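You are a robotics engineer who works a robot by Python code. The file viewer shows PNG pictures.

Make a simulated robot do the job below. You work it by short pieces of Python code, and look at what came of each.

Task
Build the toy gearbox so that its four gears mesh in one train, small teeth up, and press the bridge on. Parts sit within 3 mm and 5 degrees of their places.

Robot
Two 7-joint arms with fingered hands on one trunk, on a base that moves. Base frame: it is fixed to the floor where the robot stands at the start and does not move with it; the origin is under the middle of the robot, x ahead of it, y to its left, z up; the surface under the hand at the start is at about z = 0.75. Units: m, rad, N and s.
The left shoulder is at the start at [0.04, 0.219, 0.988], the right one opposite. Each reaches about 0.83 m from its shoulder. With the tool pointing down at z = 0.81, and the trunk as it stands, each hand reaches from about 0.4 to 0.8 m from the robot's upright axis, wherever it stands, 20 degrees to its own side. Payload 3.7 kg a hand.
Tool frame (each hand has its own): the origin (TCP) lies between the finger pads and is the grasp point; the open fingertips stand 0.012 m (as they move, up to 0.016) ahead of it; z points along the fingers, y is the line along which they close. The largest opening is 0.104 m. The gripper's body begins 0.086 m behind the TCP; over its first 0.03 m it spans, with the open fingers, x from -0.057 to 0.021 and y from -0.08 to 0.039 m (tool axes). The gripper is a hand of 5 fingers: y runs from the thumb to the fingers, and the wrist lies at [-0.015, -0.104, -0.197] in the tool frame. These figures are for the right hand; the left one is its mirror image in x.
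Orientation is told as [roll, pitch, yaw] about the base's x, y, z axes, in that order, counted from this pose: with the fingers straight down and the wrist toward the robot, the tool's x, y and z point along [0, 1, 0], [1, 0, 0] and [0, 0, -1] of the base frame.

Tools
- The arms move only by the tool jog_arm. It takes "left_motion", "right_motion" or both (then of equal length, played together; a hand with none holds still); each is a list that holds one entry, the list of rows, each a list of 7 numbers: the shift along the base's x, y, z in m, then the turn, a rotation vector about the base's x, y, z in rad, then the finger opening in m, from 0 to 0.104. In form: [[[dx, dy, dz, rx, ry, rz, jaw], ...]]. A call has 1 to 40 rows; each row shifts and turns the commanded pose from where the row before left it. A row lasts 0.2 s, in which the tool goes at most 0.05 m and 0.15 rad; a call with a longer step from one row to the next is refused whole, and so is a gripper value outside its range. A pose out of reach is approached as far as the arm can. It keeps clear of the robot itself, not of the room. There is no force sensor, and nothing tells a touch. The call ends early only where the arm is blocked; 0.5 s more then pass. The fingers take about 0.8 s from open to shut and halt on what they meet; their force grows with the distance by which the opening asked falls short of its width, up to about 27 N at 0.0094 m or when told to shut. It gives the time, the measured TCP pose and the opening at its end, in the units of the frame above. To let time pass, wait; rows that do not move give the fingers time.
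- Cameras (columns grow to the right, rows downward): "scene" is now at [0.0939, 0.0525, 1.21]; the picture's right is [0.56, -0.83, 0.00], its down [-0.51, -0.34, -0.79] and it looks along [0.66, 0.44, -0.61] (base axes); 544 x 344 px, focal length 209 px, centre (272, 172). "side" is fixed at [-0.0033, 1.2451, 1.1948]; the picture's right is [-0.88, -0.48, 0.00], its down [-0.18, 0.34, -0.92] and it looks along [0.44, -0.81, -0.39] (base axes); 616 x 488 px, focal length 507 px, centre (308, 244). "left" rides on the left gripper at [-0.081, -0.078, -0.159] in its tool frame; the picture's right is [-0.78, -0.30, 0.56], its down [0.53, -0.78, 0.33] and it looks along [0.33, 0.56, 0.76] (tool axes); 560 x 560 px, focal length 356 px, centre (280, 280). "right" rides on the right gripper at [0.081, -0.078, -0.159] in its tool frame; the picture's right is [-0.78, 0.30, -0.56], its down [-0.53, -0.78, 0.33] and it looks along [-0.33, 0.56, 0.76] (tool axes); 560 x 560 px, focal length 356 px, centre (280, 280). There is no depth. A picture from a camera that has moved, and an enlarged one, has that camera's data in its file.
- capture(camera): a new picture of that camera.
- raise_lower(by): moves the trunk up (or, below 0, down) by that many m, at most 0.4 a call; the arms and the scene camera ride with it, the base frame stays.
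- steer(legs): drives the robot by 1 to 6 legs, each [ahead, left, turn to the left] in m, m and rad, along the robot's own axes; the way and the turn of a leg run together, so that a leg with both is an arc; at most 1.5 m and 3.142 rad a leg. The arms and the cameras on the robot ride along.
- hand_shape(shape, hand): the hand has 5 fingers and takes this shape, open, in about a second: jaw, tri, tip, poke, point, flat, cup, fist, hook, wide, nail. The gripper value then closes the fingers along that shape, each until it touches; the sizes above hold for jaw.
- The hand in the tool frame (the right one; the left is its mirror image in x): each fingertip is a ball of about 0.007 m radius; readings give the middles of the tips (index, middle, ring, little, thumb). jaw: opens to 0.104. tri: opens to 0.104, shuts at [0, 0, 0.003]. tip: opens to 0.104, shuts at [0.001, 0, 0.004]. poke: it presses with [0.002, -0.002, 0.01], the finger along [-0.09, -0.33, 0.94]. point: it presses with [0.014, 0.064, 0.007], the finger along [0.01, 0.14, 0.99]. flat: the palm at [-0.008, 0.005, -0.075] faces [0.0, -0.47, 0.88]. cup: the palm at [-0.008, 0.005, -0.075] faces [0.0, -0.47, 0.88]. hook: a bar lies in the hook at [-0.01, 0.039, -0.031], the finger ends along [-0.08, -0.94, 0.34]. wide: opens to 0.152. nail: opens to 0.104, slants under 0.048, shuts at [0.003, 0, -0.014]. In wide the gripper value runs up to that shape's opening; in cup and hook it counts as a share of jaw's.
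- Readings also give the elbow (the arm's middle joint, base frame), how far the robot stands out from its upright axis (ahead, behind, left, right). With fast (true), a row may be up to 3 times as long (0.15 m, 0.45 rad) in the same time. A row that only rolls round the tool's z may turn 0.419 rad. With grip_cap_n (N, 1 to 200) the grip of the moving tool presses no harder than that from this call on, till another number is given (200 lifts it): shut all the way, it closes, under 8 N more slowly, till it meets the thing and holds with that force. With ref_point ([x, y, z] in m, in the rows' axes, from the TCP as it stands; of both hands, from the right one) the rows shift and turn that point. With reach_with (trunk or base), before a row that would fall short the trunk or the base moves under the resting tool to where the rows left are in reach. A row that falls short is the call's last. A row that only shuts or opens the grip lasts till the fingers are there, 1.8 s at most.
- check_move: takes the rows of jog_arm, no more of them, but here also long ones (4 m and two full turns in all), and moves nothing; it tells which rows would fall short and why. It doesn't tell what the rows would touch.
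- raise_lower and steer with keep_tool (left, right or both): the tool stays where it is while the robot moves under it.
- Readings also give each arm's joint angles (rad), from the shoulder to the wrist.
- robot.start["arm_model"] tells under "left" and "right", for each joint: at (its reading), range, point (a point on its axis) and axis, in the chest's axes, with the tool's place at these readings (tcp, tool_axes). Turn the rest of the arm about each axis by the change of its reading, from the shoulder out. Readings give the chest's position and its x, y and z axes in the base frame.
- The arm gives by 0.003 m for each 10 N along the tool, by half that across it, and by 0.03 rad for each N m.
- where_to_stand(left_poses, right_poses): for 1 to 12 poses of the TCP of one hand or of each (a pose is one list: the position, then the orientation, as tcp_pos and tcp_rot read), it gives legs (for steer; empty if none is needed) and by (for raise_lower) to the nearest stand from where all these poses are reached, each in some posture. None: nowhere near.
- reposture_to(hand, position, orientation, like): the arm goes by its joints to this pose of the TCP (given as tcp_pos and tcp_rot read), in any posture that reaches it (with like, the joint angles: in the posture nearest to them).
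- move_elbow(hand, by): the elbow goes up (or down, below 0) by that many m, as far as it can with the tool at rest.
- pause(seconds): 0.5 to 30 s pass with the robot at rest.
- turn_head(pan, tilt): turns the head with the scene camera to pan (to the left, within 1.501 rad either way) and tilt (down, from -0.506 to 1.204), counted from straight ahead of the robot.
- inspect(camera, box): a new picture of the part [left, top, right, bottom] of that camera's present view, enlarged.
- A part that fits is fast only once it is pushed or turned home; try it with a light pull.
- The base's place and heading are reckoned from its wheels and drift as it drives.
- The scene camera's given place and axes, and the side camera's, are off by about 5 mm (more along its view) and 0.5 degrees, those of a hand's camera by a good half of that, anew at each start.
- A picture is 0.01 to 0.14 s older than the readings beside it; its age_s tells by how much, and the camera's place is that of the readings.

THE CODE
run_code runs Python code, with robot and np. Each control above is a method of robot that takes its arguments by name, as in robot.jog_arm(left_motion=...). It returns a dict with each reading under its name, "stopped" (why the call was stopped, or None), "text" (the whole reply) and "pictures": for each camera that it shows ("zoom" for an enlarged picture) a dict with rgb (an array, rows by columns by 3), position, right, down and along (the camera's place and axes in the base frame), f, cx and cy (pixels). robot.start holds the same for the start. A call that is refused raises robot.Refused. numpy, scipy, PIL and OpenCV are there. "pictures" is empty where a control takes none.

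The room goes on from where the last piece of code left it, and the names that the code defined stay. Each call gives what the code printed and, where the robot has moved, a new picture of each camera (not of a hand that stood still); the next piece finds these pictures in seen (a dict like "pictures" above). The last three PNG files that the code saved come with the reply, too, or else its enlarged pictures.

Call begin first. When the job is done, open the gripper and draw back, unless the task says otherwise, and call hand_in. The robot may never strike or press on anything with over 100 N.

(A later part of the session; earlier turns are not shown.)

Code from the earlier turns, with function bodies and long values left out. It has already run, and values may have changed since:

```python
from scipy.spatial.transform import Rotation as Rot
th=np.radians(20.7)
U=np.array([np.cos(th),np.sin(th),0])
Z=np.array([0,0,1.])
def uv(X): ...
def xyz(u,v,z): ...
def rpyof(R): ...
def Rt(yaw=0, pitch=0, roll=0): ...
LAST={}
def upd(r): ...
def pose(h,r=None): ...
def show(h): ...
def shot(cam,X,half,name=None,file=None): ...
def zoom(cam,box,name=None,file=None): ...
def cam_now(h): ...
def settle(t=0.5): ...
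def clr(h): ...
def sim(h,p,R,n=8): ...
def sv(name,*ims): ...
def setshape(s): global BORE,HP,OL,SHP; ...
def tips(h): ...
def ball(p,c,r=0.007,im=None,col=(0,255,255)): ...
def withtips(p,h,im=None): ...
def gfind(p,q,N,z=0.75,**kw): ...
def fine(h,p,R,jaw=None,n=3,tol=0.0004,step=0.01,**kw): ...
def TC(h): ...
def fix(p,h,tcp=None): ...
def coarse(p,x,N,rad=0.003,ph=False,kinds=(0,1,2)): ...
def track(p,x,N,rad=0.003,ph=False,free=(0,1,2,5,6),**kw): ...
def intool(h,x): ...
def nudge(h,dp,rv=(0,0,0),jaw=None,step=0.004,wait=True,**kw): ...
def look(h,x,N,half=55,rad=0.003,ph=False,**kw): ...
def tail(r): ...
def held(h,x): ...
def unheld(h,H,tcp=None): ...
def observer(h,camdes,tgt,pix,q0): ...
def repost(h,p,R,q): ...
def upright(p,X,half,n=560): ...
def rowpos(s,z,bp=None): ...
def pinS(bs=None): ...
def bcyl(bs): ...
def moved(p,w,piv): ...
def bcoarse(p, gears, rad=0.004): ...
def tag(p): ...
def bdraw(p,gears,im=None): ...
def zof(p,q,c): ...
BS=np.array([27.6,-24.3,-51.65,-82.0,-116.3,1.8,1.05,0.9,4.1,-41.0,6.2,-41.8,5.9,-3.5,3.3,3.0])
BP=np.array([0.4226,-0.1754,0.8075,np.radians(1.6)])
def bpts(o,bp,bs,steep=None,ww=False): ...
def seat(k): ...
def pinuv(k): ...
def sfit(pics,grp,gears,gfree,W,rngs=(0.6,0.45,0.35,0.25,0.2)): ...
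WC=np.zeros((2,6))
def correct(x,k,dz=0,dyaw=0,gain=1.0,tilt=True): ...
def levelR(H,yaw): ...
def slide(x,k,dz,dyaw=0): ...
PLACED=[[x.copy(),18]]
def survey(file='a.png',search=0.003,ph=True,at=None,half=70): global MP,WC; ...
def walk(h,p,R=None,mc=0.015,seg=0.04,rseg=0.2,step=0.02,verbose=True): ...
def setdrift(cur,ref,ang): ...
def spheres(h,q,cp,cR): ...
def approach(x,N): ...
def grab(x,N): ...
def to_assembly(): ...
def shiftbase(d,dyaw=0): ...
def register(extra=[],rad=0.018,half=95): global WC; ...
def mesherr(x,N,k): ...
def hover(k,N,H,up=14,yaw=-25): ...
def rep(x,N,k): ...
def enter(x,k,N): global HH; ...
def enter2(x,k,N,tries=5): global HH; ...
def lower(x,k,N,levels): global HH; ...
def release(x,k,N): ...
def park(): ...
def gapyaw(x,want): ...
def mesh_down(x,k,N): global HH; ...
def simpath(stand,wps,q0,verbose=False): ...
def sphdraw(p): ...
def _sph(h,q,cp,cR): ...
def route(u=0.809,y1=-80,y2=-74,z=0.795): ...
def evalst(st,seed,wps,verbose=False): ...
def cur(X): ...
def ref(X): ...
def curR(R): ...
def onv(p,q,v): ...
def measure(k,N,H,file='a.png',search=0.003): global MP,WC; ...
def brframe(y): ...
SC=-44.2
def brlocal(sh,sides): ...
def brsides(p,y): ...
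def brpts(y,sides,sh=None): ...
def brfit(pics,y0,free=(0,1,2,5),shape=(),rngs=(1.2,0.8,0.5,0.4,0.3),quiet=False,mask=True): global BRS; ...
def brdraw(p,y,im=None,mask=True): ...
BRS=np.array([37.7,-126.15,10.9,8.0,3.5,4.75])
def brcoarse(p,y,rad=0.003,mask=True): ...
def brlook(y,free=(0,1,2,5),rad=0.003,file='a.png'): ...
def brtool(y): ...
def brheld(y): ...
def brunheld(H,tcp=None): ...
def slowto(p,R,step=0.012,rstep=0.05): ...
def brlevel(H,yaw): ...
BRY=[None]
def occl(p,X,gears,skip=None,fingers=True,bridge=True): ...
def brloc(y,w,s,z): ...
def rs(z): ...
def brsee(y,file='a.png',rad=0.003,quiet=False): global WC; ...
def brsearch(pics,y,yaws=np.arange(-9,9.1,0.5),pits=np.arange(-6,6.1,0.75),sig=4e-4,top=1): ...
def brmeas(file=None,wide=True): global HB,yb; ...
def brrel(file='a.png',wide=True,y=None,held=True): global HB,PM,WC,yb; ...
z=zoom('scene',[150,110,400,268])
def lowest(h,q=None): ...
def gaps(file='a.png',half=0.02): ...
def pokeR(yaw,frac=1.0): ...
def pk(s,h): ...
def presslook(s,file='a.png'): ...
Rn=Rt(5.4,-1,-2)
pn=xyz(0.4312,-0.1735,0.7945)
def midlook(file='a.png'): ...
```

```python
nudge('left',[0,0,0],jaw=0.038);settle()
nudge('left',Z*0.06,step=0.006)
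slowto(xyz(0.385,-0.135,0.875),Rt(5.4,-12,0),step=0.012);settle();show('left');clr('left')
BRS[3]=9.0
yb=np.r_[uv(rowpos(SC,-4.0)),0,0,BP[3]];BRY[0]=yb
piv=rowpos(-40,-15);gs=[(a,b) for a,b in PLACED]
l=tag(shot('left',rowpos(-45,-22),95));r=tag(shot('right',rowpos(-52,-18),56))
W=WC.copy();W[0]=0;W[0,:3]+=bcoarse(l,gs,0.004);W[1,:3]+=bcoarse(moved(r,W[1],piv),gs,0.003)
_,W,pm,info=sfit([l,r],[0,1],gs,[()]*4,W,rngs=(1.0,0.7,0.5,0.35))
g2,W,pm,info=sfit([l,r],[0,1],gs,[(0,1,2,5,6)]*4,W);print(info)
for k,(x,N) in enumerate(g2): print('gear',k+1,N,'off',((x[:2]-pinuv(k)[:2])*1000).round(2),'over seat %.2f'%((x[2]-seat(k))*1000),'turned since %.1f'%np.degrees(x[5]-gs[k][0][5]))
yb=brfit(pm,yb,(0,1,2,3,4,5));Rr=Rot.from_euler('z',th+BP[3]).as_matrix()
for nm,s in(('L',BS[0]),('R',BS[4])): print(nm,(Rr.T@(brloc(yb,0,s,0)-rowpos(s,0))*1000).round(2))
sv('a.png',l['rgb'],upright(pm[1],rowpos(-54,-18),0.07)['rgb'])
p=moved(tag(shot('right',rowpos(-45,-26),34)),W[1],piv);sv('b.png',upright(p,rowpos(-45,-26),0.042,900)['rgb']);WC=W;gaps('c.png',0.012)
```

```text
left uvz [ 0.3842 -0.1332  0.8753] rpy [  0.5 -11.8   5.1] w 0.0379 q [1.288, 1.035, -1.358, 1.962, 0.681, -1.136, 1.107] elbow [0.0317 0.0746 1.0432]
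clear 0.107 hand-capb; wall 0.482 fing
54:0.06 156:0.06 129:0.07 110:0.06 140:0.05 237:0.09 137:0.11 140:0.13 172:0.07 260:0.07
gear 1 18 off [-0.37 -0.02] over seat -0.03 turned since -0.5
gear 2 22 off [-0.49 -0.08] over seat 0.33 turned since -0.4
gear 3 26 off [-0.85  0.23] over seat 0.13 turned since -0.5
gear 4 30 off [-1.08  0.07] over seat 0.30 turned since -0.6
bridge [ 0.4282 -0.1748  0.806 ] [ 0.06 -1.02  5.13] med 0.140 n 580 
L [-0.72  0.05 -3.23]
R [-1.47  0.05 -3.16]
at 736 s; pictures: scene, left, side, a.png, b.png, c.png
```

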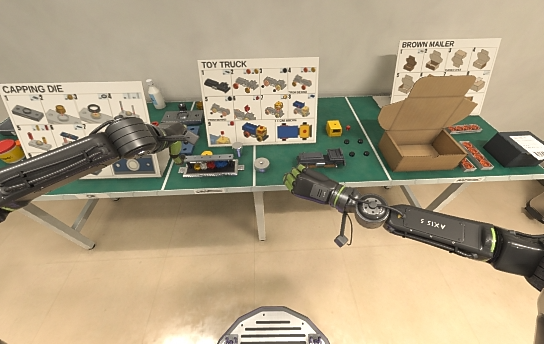

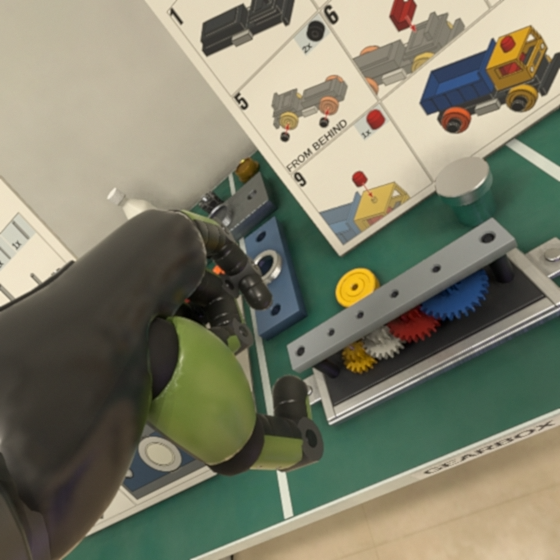

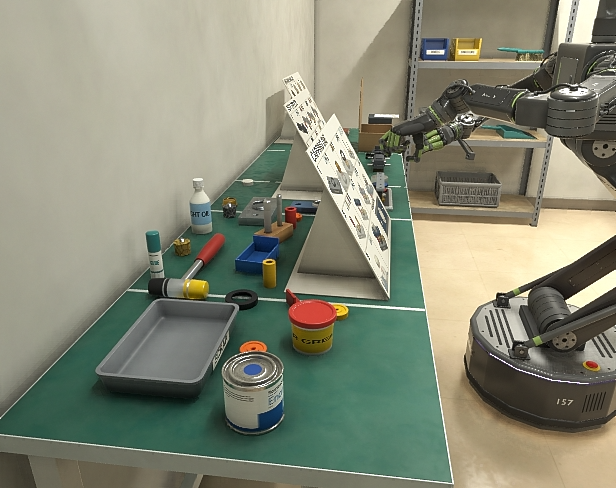

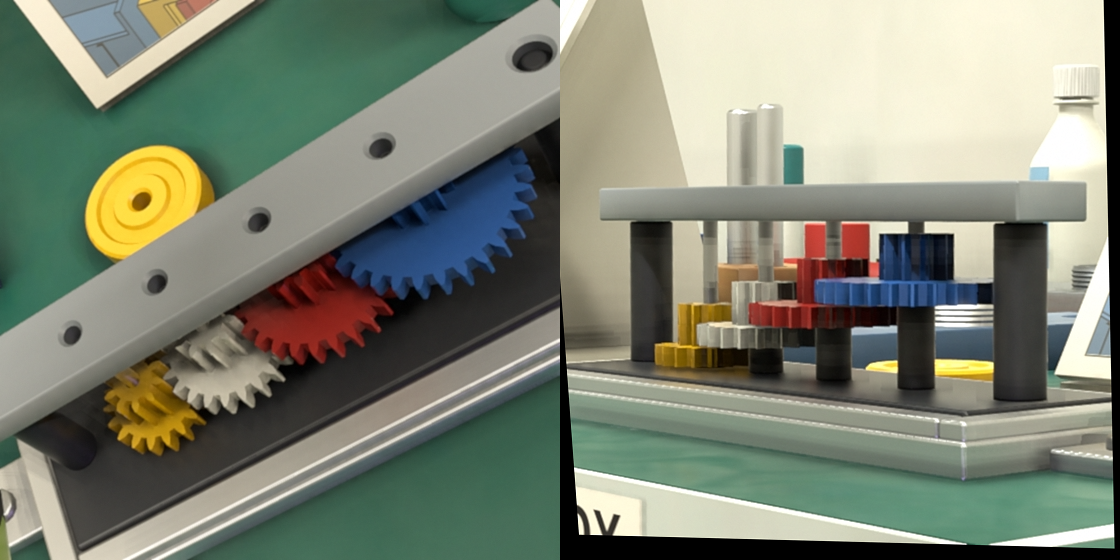

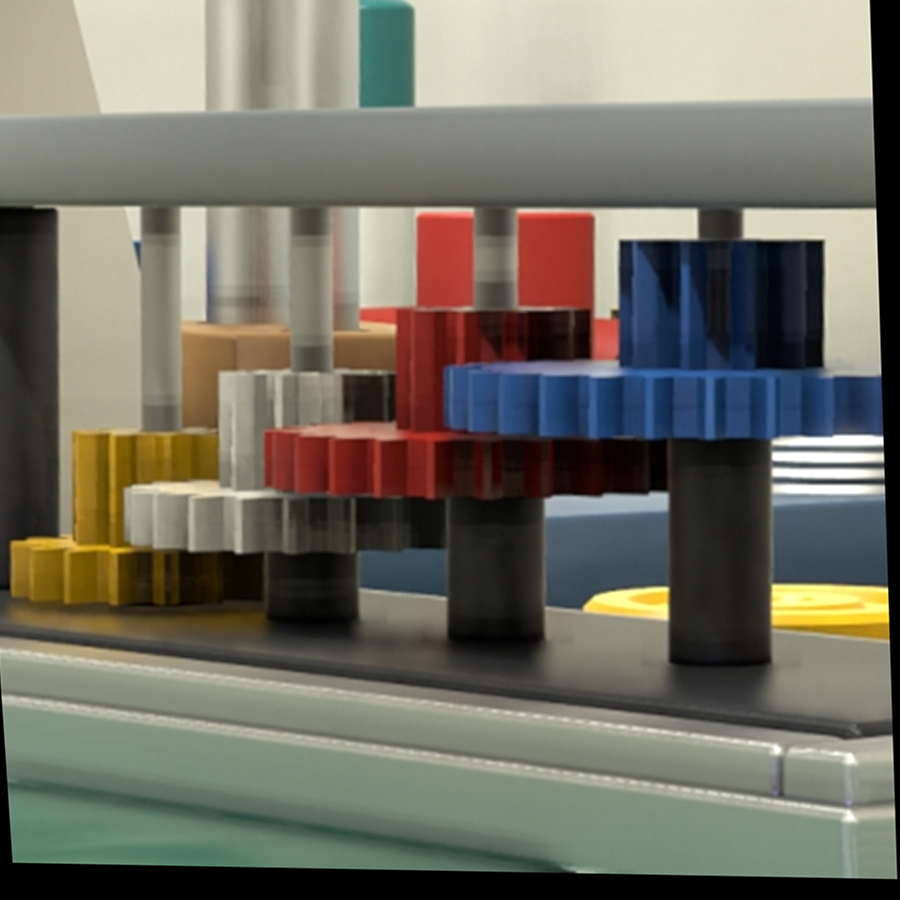

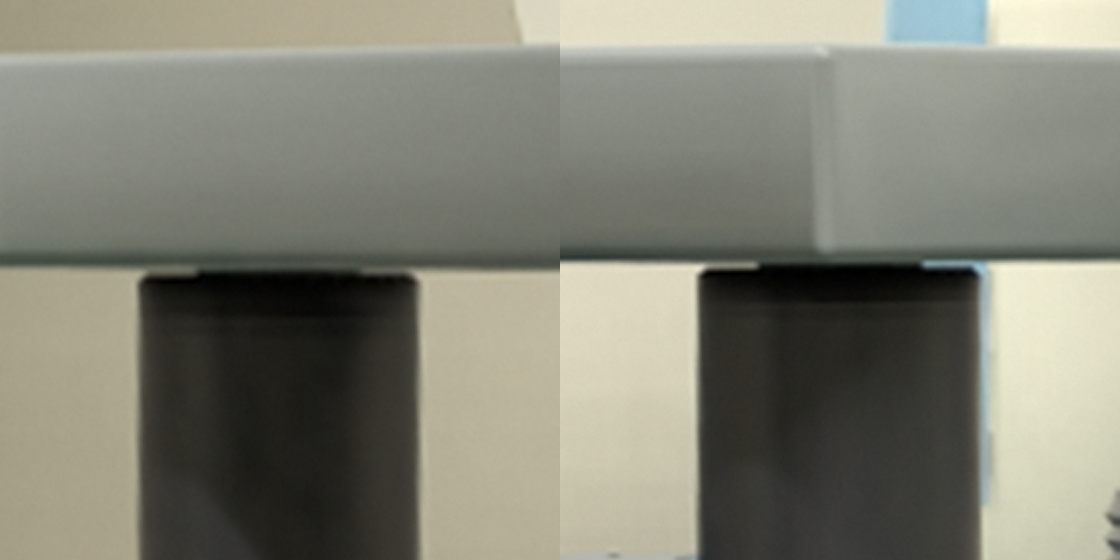

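```python
pr,Rr=pose('right')
walk('right',pr+xyz(-0.04,-0.01,0.06),Rr,verbose=False)
walk('right',pr+xyz(-0.10,-0.04,0.14),Rr,verbose=False)
walk('left',xyz(0.29,-0.17,0.99),Rt(-5,-20,0),verbose=False)
nudge('left',[0,0,0],jaw=0.09,grip_cap_n=200);nudge('right',[0,0,0],jaw=0.09)
settle(1.0);show('left');show('right');clr('left');clr('right')
z=zoom('scene',[130,110,330,236]);z2=zoom('side',[80,130,440,415])
sv('a.png',z['rgb'],z2['rgb']);sv('b.png',robot.start['pictures']['side']['rgb'],cam_now('side')['rgb'])
```

```text
Traceback (most recent call last):
  File "code135", line 3, in <module>
    walk('right',pr+xyz(-0.10,-0.04,0.14),Rr,verbose=False)
    ~~~~^^^^^^^^^^^^^^^^^^^^^^^^^^^^^^^^^^^^^^^^^^^^^^^^^^^
  File "code54", line 12, in walk
    if m<mc or e>0.003: raise RuntimeError('plan: clearance %.3f err %.4f'%(m,e))
                        ^^^^^^^^^^^^^^^^^^^^^^^^^^^^^^^^^^^^^^^^^^^^^^^^^^^^^^^^^
RuntimeError: plan: clearance 0.158 err 0.0694
at 737 s; pictures: scene, right, side
```

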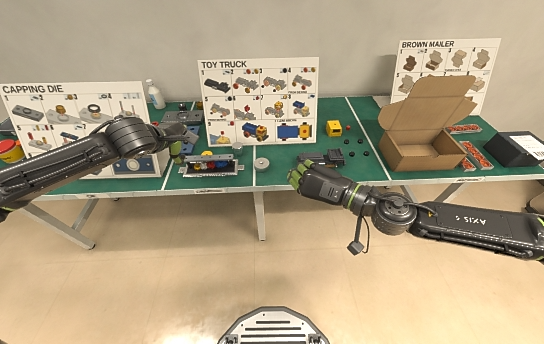

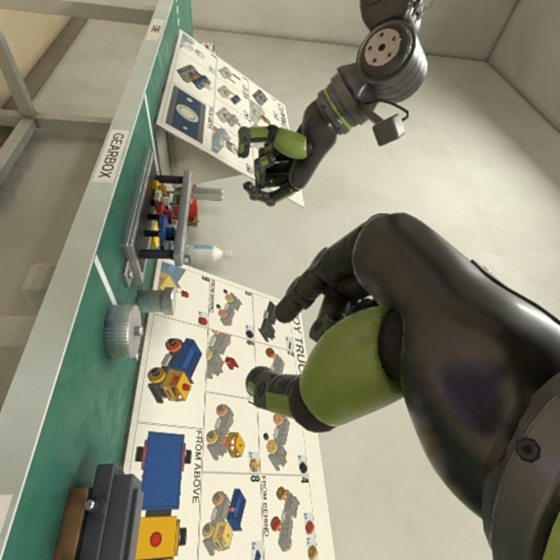

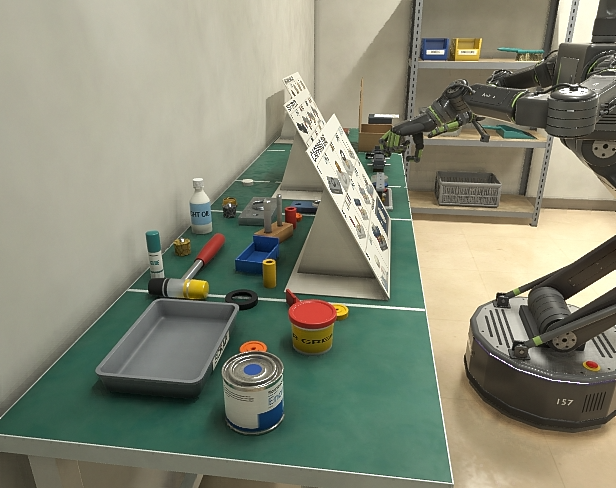

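```python
pr,Rr=pose('right')
for d in [xyz(0,0,0.05)]:
    m,e,q=sim('right',pr+d,Rr);print(m,e)
    if e<0.003: walk('right',pr+d,Rr,verbose=False)
for tgt,R in [(xyz(0.31,-0.15,0.98),Rt(-5,-20,0)),(xyz(0.34,-0.14,0.96),Rt(0,-20,0))]:
    m,e,q=sim('left',tgt,R);print(m,e,q.round(2))
    if e<0.003 and m>0.05: walk('left',tgt,R,verbose=False);break
nudge('left',[0,0,0],jaw=0.09,grip_cap_n=200);nudge('right',[0,0,0],jaw=0.09)
settle(1.0);show('left');show('right');clr('left');clr('right')
z=zoom('scene',[150,120,290,208]);z2=zoom('side',[80,130,440,415])
sv('a.png',z['rgb'],z2['rgb']);sv('b.png',robot.start['pictures']['side']['rgb'],cam_now('side')['rgb'])
```

```text
0.14969384425895849 0.00015489044130064368
0.11622289670802396 3.5744744224027498e-06 [ 1.42  1.29 -1.24  2.31  0.86 -1.11  1.01]
left uvz [ 0.3103 -0.1481  0.9805] rpy [ -0.3 -19.9  -5.1] w 0.09 q [1.393, 1.279, -1.21, 2.302, 0.867, -1.122, 0.998] elbow [-0.0308  0.1052  1.0772]
right uvz [ 0.2969 -0.4622  0.9436] rpy [-62.3 -21.6 100.1] w 0.0904 q [1.319, 1.11, -1.653, 2.354, -0.312, -0.367, 0.653] elbow [ 0.0668 -0.9001  1.0489]
clear 0.210 fing-capb; wall 0.560 fing
clear 0.179 fing-toy; wall 0.631 fing
at 747 s; pictures: scene, right, left, side, a.png, b.png
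```

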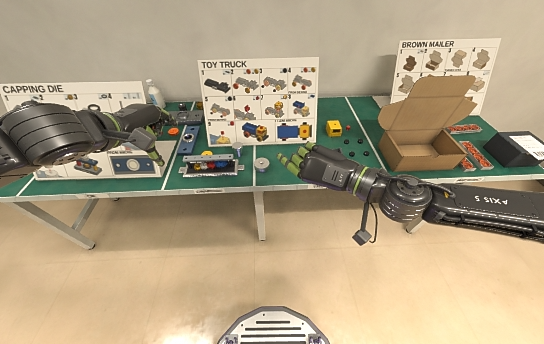

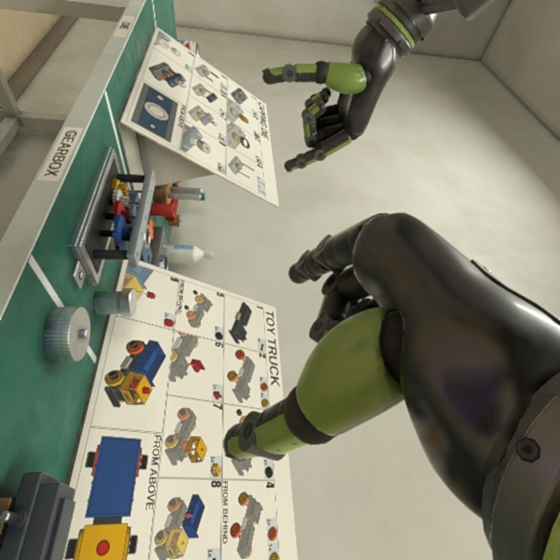

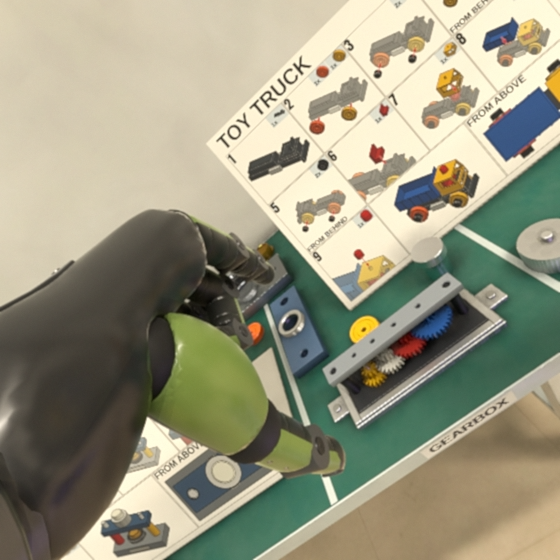

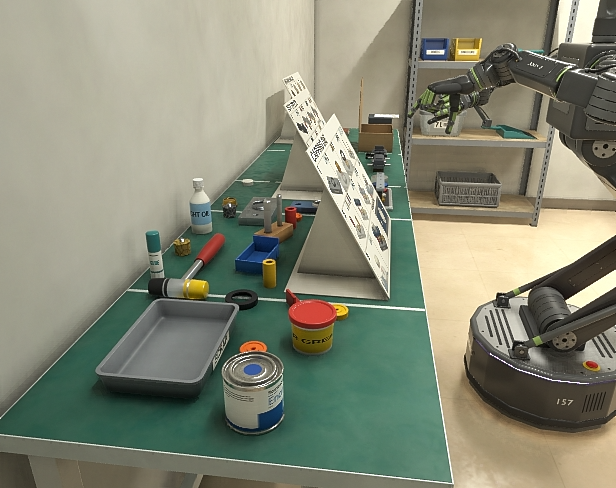

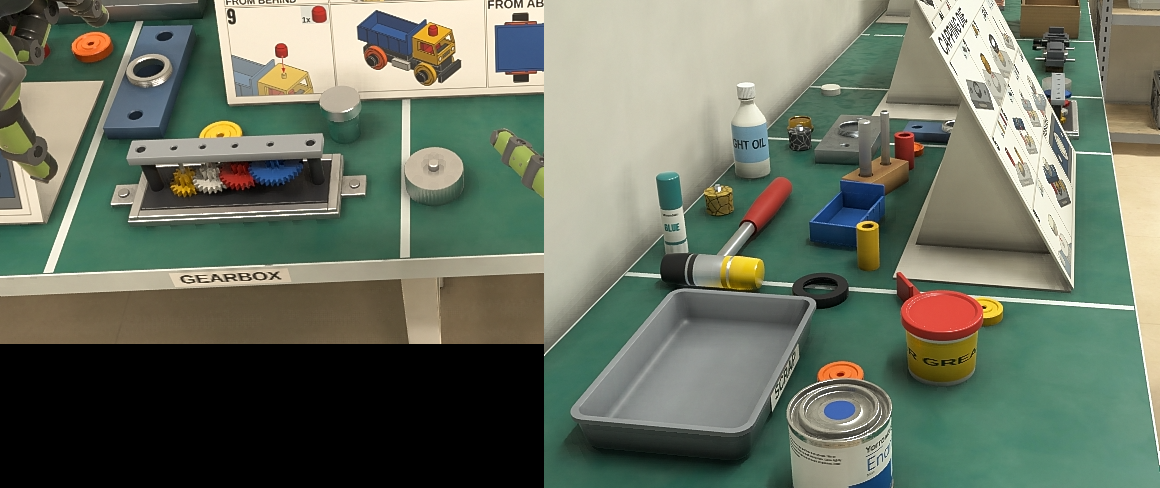

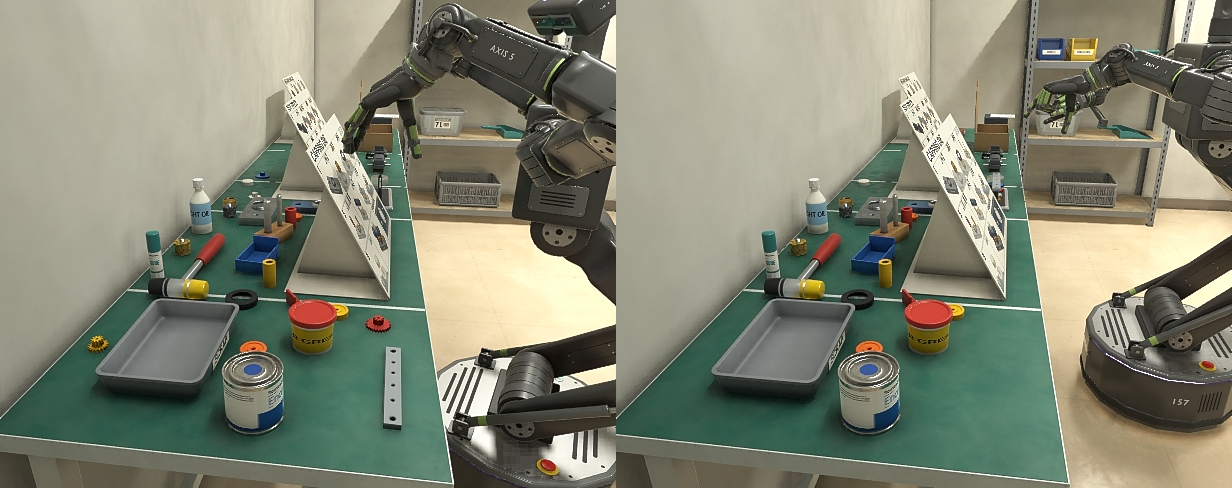

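Request:
hand_in()

```text
Handed in.
```

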